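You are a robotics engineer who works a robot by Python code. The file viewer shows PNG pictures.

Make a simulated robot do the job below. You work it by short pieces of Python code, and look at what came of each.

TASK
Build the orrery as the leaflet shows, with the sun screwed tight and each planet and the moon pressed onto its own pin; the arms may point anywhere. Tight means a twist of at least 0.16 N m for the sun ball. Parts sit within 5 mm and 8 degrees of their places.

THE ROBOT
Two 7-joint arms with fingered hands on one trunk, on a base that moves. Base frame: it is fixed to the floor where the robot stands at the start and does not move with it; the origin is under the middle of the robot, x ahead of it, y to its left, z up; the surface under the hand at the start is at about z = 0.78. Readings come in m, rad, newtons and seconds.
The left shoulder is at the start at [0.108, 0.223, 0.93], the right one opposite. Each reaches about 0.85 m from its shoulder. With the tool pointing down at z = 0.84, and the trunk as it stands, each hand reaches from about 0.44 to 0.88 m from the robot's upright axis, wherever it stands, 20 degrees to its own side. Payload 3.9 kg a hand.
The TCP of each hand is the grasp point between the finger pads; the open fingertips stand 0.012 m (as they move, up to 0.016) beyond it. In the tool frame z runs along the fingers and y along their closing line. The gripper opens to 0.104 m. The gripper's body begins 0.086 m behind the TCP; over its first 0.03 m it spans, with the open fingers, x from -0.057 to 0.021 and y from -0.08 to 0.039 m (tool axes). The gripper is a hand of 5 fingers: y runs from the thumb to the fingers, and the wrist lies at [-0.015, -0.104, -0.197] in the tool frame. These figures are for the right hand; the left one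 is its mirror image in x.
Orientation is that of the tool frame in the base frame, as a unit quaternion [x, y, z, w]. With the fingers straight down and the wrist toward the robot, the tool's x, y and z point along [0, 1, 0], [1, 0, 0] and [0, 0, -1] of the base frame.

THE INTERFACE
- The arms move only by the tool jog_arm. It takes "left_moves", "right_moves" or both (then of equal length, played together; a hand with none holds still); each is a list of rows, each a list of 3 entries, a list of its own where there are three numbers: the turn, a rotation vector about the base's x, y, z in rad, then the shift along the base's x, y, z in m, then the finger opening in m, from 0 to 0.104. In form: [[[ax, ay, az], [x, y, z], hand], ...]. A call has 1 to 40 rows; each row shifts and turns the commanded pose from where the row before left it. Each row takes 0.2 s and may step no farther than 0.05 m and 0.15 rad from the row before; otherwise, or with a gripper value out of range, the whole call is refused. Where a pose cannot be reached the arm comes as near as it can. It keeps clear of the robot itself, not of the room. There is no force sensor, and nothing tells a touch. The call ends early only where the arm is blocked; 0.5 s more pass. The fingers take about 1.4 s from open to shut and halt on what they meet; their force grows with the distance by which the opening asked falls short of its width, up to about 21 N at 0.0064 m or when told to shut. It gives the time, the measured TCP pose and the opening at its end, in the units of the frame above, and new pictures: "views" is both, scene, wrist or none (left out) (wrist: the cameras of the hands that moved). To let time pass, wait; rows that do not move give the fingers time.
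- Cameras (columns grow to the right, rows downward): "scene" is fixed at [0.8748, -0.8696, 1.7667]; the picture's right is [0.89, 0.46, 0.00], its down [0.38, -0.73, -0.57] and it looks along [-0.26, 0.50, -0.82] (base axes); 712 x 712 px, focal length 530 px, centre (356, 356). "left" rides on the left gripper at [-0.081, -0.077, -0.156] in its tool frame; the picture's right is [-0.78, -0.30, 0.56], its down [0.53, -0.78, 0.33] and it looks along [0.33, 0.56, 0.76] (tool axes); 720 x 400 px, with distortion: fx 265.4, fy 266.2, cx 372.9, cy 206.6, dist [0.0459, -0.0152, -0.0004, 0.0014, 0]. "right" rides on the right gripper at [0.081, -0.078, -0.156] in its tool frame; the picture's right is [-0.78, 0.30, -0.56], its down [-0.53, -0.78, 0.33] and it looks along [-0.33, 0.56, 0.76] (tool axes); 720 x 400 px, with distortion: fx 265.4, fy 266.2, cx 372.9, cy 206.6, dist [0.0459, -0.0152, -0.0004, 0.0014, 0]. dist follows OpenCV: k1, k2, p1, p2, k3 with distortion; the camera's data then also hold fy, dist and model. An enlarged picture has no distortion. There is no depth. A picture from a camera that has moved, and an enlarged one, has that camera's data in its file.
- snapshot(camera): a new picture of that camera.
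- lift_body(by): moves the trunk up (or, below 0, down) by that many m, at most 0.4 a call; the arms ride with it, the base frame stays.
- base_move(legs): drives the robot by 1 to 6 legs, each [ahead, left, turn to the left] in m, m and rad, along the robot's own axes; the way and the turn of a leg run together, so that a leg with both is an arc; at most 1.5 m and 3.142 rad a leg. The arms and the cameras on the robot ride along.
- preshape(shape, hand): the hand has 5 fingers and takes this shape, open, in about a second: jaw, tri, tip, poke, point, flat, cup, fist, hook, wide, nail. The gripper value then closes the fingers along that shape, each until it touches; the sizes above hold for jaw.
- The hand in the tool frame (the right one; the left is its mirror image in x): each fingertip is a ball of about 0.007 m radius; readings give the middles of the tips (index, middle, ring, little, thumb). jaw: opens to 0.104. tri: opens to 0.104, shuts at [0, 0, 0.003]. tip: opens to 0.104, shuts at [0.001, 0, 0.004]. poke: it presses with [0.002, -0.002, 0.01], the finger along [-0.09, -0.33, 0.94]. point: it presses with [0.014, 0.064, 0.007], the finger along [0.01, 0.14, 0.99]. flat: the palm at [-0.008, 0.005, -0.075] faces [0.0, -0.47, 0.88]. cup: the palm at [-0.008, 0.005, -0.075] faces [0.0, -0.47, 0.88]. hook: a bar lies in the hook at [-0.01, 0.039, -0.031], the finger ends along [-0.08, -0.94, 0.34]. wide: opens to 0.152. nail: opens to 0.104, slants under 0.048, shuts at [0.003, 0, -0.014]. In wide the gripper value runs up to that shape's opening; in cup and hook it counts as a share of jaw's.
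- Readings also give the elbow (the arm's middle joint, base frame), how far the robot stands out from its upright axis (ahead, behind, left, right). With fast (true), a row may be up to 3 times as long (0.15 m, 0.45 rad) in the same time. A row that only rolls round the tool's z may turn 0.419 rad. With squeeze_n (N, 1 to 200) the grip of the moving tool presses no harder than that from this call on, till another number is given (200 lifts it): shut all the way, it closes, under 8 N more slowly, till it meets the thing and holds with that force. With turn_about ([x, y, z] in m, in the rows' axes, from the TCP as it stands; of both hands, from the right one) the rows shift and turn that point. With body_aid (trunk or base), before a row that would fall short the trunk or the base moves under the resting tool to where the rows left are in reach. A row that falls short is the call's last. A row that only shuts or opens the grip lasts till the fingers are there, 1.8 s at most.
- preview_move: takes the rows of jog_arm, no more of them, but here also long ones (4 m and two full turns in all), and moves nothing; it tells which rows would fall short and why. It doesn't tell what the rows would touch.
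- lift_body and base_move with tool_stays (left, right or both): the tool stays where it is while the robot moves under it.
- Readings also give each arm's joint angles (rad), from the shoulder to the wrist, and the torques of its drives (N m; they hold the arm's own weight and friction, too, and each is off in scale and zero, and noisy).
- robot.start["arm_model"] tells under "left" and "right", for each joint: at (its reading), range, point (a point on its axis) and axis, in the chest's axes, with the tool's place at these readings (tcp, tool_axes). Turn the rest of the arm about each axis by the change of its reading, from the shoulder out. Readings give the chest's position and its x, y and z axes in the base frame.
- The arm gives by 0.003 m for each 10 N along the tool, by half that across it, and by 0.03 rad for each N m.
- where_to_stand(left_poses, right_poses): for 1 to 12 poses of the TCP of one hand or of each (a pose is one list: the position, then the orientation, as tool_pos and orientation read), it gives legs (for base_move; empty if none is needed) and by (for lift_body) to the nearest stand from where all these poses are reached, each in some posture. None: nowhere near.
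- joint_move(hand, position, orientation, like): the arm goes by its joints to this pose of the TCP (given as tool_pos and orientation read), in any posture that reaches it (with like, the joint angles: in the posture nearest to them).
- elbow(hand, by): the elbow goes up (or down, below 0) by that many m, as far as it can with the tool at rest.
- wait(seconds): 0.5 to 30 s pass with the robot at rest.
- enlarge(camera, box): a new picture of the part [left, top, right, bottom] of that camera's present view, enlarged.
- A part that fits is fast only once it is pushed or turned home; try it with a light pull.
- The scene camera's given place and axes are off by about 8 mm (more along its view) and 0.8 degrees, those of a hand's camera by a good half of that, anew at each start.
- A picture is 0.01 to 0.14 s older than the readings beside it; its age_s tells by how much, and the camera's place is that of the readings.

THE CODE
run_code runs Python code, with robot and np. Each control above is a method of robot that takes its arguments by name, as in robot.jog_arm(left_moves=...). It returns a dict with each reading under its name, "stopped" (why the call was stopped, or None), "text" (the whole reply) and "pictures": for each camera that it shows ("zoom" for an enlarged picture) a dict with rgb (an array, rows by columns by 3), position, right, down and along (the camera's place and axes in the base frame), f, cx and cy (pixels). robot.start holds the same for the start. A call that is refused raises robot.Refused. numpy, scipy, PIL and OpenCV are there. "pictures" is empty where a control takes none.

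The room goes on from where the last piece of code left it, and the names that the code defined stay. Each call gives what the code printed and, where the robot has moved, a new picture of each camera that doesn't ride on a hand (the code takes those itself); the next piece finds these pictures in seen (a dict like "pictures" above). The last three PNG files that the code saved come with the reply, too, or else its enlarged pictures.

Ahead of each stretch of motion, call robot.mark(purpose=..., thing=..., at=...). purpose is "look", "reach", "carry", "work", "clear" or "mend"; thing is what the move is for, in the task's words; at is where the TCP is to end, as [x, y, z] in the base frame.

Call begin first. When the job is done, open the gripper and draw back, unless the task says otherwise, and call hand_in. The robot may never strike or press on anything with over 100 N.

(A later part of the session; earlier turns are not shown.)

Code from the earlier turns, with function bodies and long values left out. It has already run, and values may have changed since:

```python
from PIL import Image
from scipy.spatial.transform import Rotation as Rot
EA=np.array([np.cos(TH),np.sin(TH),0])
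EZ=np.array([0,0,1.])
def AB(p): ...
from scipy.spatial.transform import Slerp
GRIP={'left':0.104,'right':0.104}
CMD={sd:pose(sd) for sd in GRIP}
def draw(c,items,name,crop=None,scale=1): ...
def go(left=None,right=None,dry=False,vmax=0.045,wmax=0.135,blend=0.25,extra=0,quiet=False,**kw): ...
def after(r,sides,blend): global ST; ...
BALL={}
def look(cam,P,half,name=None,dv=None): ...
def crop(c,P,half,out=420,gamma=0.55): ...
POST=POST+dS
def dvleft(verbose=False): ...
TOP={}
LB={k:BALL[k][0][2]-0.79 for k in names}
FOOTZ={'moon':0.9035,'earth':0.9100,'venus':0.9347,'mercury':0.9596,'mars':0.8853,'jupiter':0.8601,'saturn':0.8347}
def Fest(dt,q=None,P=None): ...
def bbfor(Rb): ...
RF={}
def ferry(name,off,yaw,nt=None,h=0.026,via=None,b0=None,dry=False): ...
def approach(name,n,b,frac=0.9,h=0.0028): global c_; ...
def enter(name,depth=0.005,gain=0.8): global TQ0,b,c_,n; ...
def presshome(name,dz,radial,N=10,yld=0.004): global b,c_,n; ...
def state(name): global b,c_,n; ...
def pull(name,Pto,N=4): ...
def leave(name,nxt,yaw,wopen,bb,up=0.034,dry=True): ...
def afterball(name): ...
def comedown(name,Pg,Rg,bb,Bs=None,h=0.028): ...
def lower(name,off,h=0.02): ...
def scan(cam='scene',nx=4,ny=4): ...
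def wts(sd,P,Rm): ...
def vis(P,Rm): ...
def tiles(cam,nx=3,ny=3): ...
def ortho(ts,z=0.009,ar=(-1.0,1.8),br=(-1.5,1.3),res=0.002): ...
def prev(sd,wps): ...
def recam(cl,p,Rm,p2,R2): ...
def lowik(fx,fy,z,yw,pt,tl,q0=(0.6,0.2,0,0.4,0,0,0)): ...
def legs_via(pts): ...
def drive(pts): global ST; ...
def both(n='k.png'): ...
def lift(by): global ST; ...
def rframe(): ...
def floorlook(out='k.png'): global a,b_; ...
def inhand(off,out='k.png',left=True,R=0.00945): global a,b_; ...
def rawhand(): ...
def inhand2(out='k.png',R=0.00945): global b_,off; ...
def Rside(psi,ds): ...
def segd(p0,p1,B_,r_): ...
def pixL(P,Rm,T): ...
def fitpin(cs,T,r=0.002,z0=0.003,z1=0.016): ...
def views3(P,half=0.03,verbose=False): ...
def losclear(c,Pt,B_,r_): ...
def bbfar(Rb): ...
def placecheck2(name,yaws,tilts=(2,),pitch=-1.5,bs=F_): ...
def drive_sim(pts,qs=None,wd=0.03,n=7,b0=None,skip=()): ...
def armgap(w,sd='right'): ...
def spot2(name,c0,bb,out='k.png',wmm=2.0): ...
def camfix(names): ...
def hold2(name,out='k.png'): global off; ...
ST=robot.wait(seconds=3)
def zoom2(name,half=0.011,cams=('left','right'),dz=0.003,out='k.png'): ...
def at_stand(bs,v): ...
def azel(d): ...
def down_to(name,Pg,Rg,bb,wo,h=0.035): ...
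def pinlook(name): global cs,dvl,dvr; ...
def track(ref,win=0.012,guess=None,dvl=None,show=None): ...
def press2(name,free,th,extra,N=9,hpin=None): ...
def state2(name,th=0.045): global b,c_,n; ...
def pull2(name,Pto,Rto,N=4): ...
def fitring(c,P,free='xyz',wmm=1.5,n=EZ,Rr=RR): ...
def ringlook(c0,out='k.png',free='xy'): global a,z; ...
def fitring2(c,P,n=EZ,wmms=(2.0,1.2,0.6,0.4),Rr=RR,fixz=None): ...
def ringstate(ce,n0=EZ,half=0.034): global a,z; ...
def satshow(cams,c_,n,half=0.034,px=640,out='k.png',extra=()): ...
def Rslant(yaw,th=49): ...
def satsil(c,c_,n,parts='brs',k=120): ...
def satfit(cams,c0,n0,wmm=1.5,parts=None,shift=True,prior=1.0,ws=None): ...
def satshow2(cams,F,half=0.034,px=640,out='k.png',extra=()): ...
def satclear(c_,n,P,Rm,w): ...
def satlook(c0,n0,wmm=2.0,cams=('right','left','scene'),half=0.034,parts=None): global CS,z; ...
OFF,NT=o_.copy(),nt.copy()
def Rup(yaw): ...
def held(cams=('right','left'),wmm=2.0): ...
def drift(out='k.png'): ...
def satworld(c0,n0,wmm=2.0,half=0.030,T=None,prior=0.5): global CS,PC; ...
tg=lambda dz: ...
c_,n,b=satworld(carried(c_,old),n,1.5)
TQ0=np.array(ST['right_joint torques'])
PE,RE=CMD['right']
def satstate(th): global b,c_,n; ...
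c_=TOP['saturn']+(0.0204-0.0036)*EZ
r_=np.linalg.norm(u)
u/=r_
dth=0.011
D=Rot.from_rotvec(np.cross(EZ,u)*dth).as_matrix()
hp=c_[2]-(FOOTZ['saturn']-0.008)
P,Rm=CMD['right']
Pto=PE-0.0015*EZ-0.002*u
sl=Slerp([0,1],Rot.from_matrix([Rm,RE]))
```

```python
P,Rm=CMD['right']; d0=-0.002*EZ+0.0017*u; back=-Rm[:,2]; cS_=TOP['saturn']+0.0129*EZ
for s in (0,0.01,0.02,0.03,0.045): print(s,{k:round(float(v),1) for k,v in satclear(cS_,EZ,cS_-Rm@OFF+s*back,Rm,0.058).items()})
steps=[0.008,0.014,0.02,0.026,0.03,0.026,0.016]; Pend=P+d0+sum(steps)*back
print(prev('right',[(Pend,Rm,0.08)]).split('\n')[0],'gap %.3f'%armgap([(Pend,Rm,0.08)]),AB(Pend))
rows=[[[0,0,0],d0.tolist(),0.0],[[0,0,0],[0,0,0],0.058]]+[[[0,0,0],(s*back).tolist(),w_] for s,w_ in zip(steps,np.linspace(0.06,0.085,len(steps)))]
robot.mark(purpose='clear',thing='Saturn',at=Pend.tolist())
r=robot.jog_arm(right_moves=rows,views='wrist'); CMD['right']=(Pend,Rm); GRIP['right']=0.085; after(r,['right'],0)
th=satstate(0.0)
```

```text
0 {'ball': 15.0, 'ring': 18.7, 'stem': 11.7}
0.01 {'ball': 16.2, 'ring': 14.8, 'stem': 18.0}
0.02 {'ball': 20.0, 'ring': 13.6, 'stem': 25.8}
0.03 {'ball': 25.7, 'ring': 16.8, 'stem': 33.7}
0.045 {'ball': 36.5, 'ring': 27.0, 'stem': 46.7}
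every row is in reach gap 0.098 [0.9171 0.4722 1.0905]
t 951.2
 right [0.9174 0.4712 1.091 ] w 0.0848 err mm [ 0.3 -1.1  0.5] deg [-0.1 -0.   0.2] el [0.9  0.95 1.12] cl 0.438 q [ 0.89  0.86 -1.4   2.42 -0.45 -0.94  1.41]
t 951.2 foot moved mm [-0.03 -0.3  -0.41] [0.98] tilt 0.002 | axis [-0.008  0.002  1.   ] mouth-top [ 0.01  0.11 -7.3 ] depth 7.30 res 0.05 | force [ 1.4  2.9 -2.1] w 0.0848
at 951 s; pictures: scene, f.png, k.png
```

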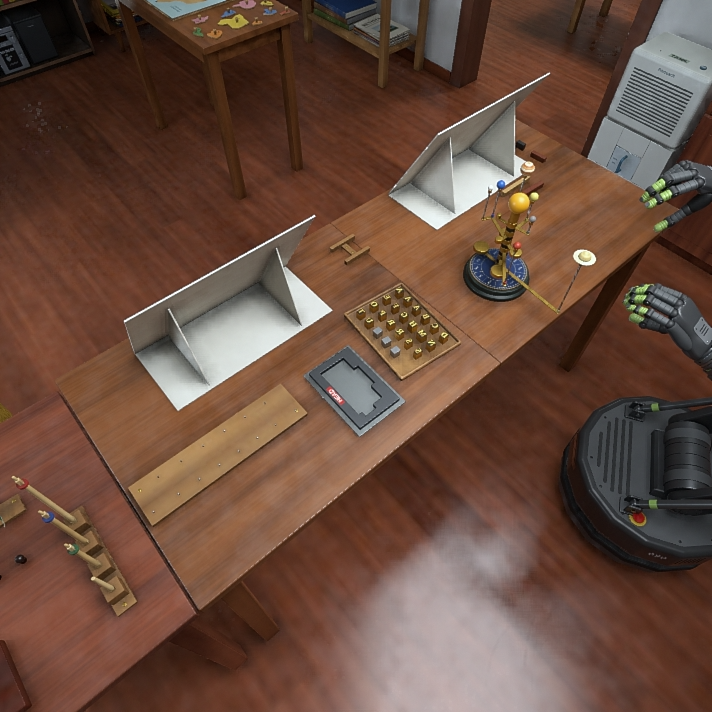

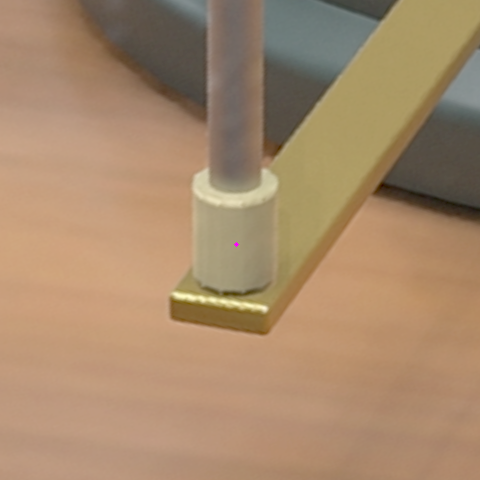

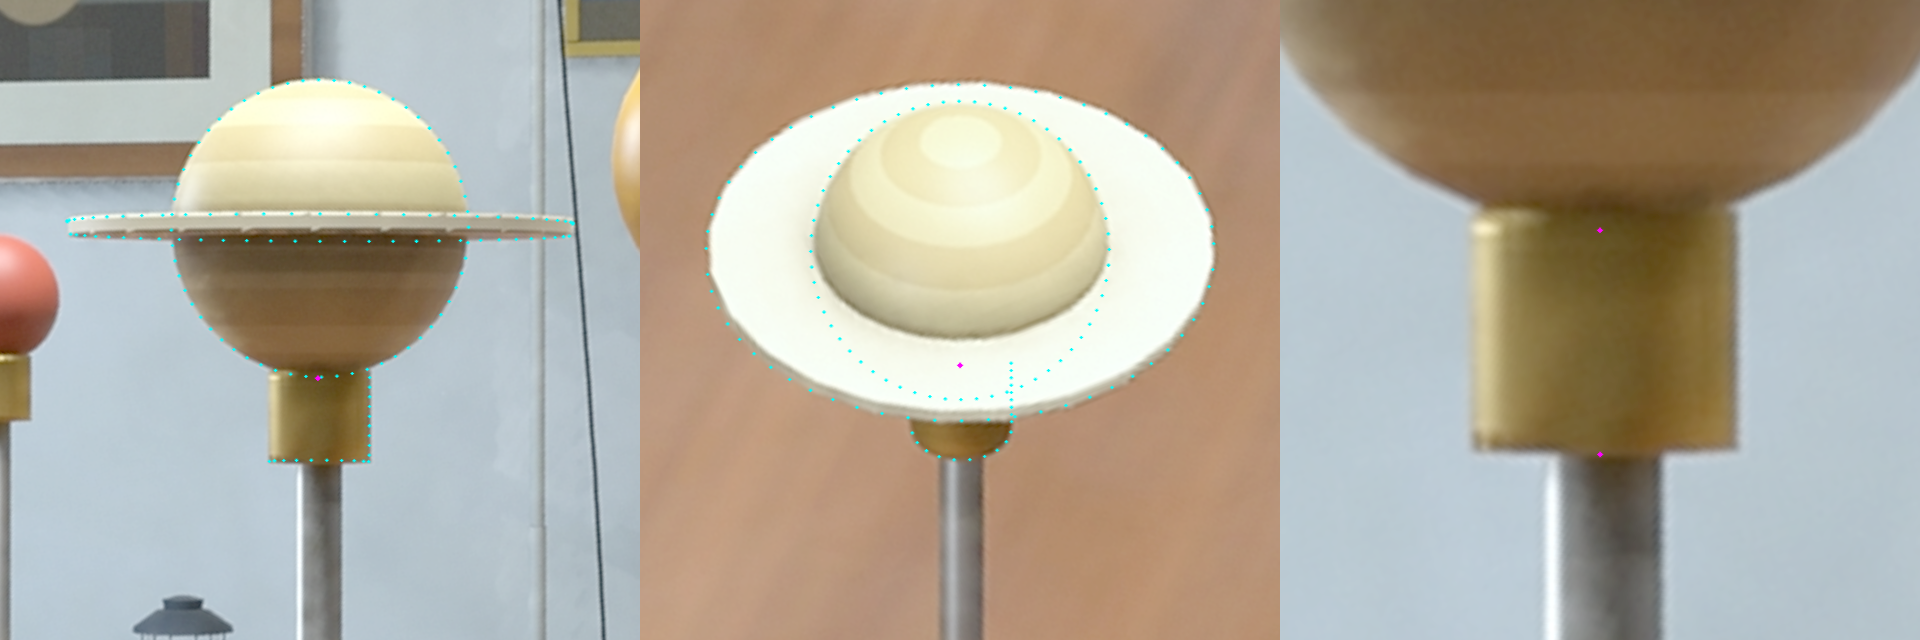

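```python
BALL['saturnF']=(c_.copy(),0.022)
M=np.array([*POST[:2],0.91]); L_=look('left',M,0.17); S_=look('scene',M,0.24)
Image.fromarray(np.hstack([crop(L_,M,0.16,900,0.7)['rgb'],crop(S_,M+0.04*EA,0.20,900,0.7)['rgb']])).save('k.png')
s0=robot.start['pictures']['scene']['rgb']; s1=robot.snapshot(camera='scene')['pictures']['scene']['rgb']
Image.fromarray(np.hstack([s0,s1])).save('d.png')
print(ST['left_width'],ST['right_width'],AB(CMD['left'][0]),AB(CMD['right'][0]))
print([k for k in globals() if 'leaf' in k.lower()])
import glob,os; print(sorted(glob.glob('*.png'),key=os.path.getmtime)[:30])
```

```text
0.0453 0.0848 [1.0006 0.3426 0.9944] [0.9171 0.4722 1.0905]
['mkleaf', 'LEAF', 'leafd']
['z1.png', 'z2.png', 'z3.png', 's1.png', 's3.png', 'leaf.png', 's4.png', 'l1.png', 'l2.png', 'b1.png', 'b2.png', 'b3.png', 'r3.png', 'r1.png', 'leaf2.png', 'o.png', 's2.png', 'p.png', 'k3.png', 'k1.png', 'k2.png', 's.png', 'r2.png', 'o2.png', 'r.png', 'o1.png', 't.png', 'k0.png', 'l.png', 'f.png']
at 951 s; pictures: k.png, d.png
```

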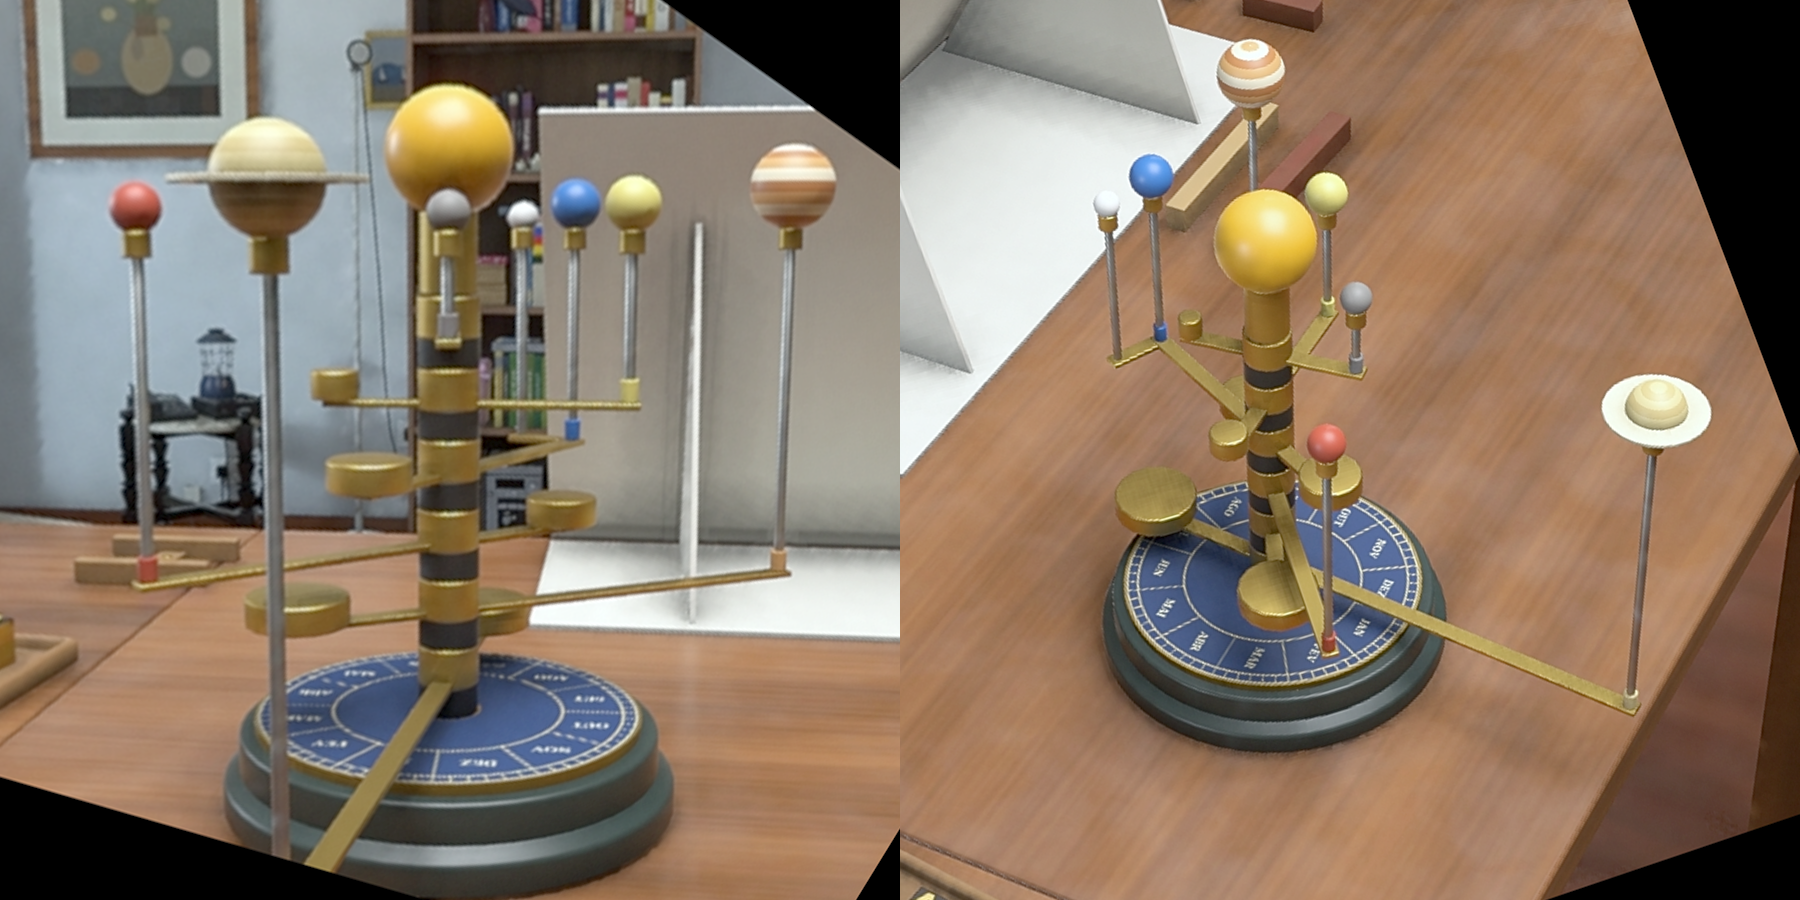

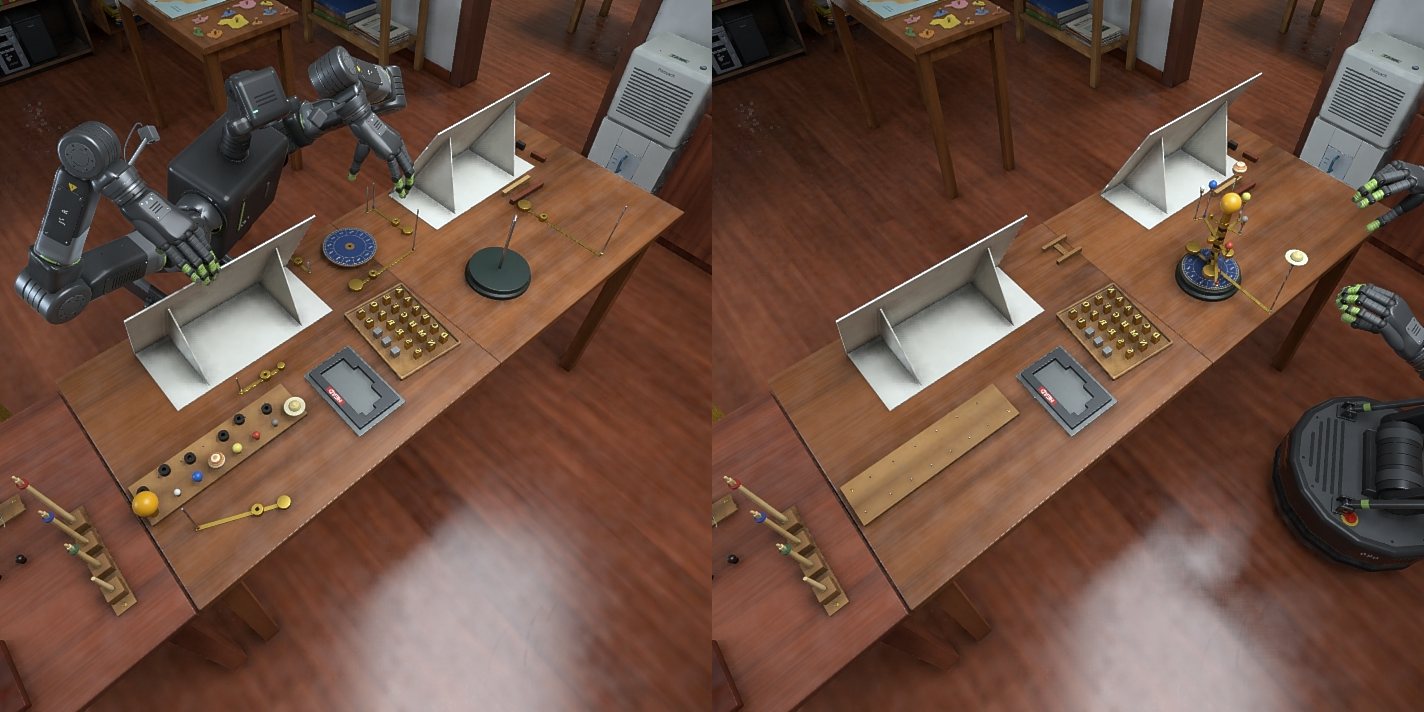

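View /tmp/leaf2.png

```text
The path /tmp/leaf2.png does not exist. Please provide a valid path.
```

```python
print(os.getcwd())
ims=[Image.open(f).convert('RGB') for f in ('leaf.png','leaf2.png')]; print([i.size for i in ims])
ims[0].save('q1.png'); ims[1].save('q2.png')
```

```text
/workdir/runs/start0
[(2090, 1409), (678, 1107)]
at 951 s; pictures: q2.png
```

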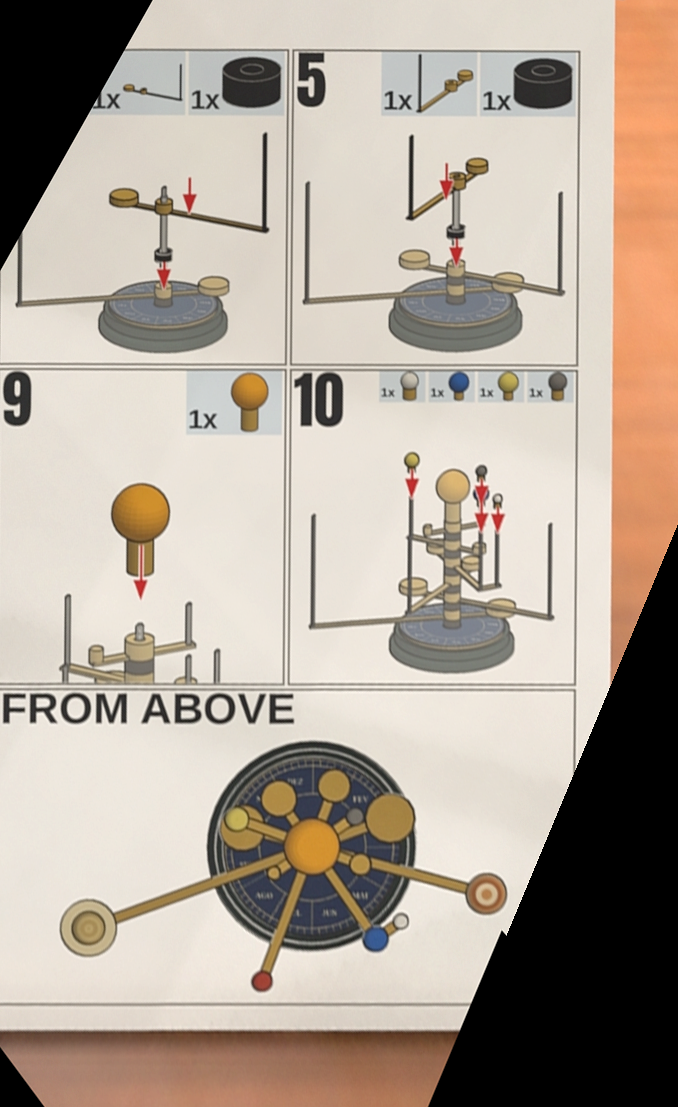

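Request:
hand_in()

```text
Handed in.
```

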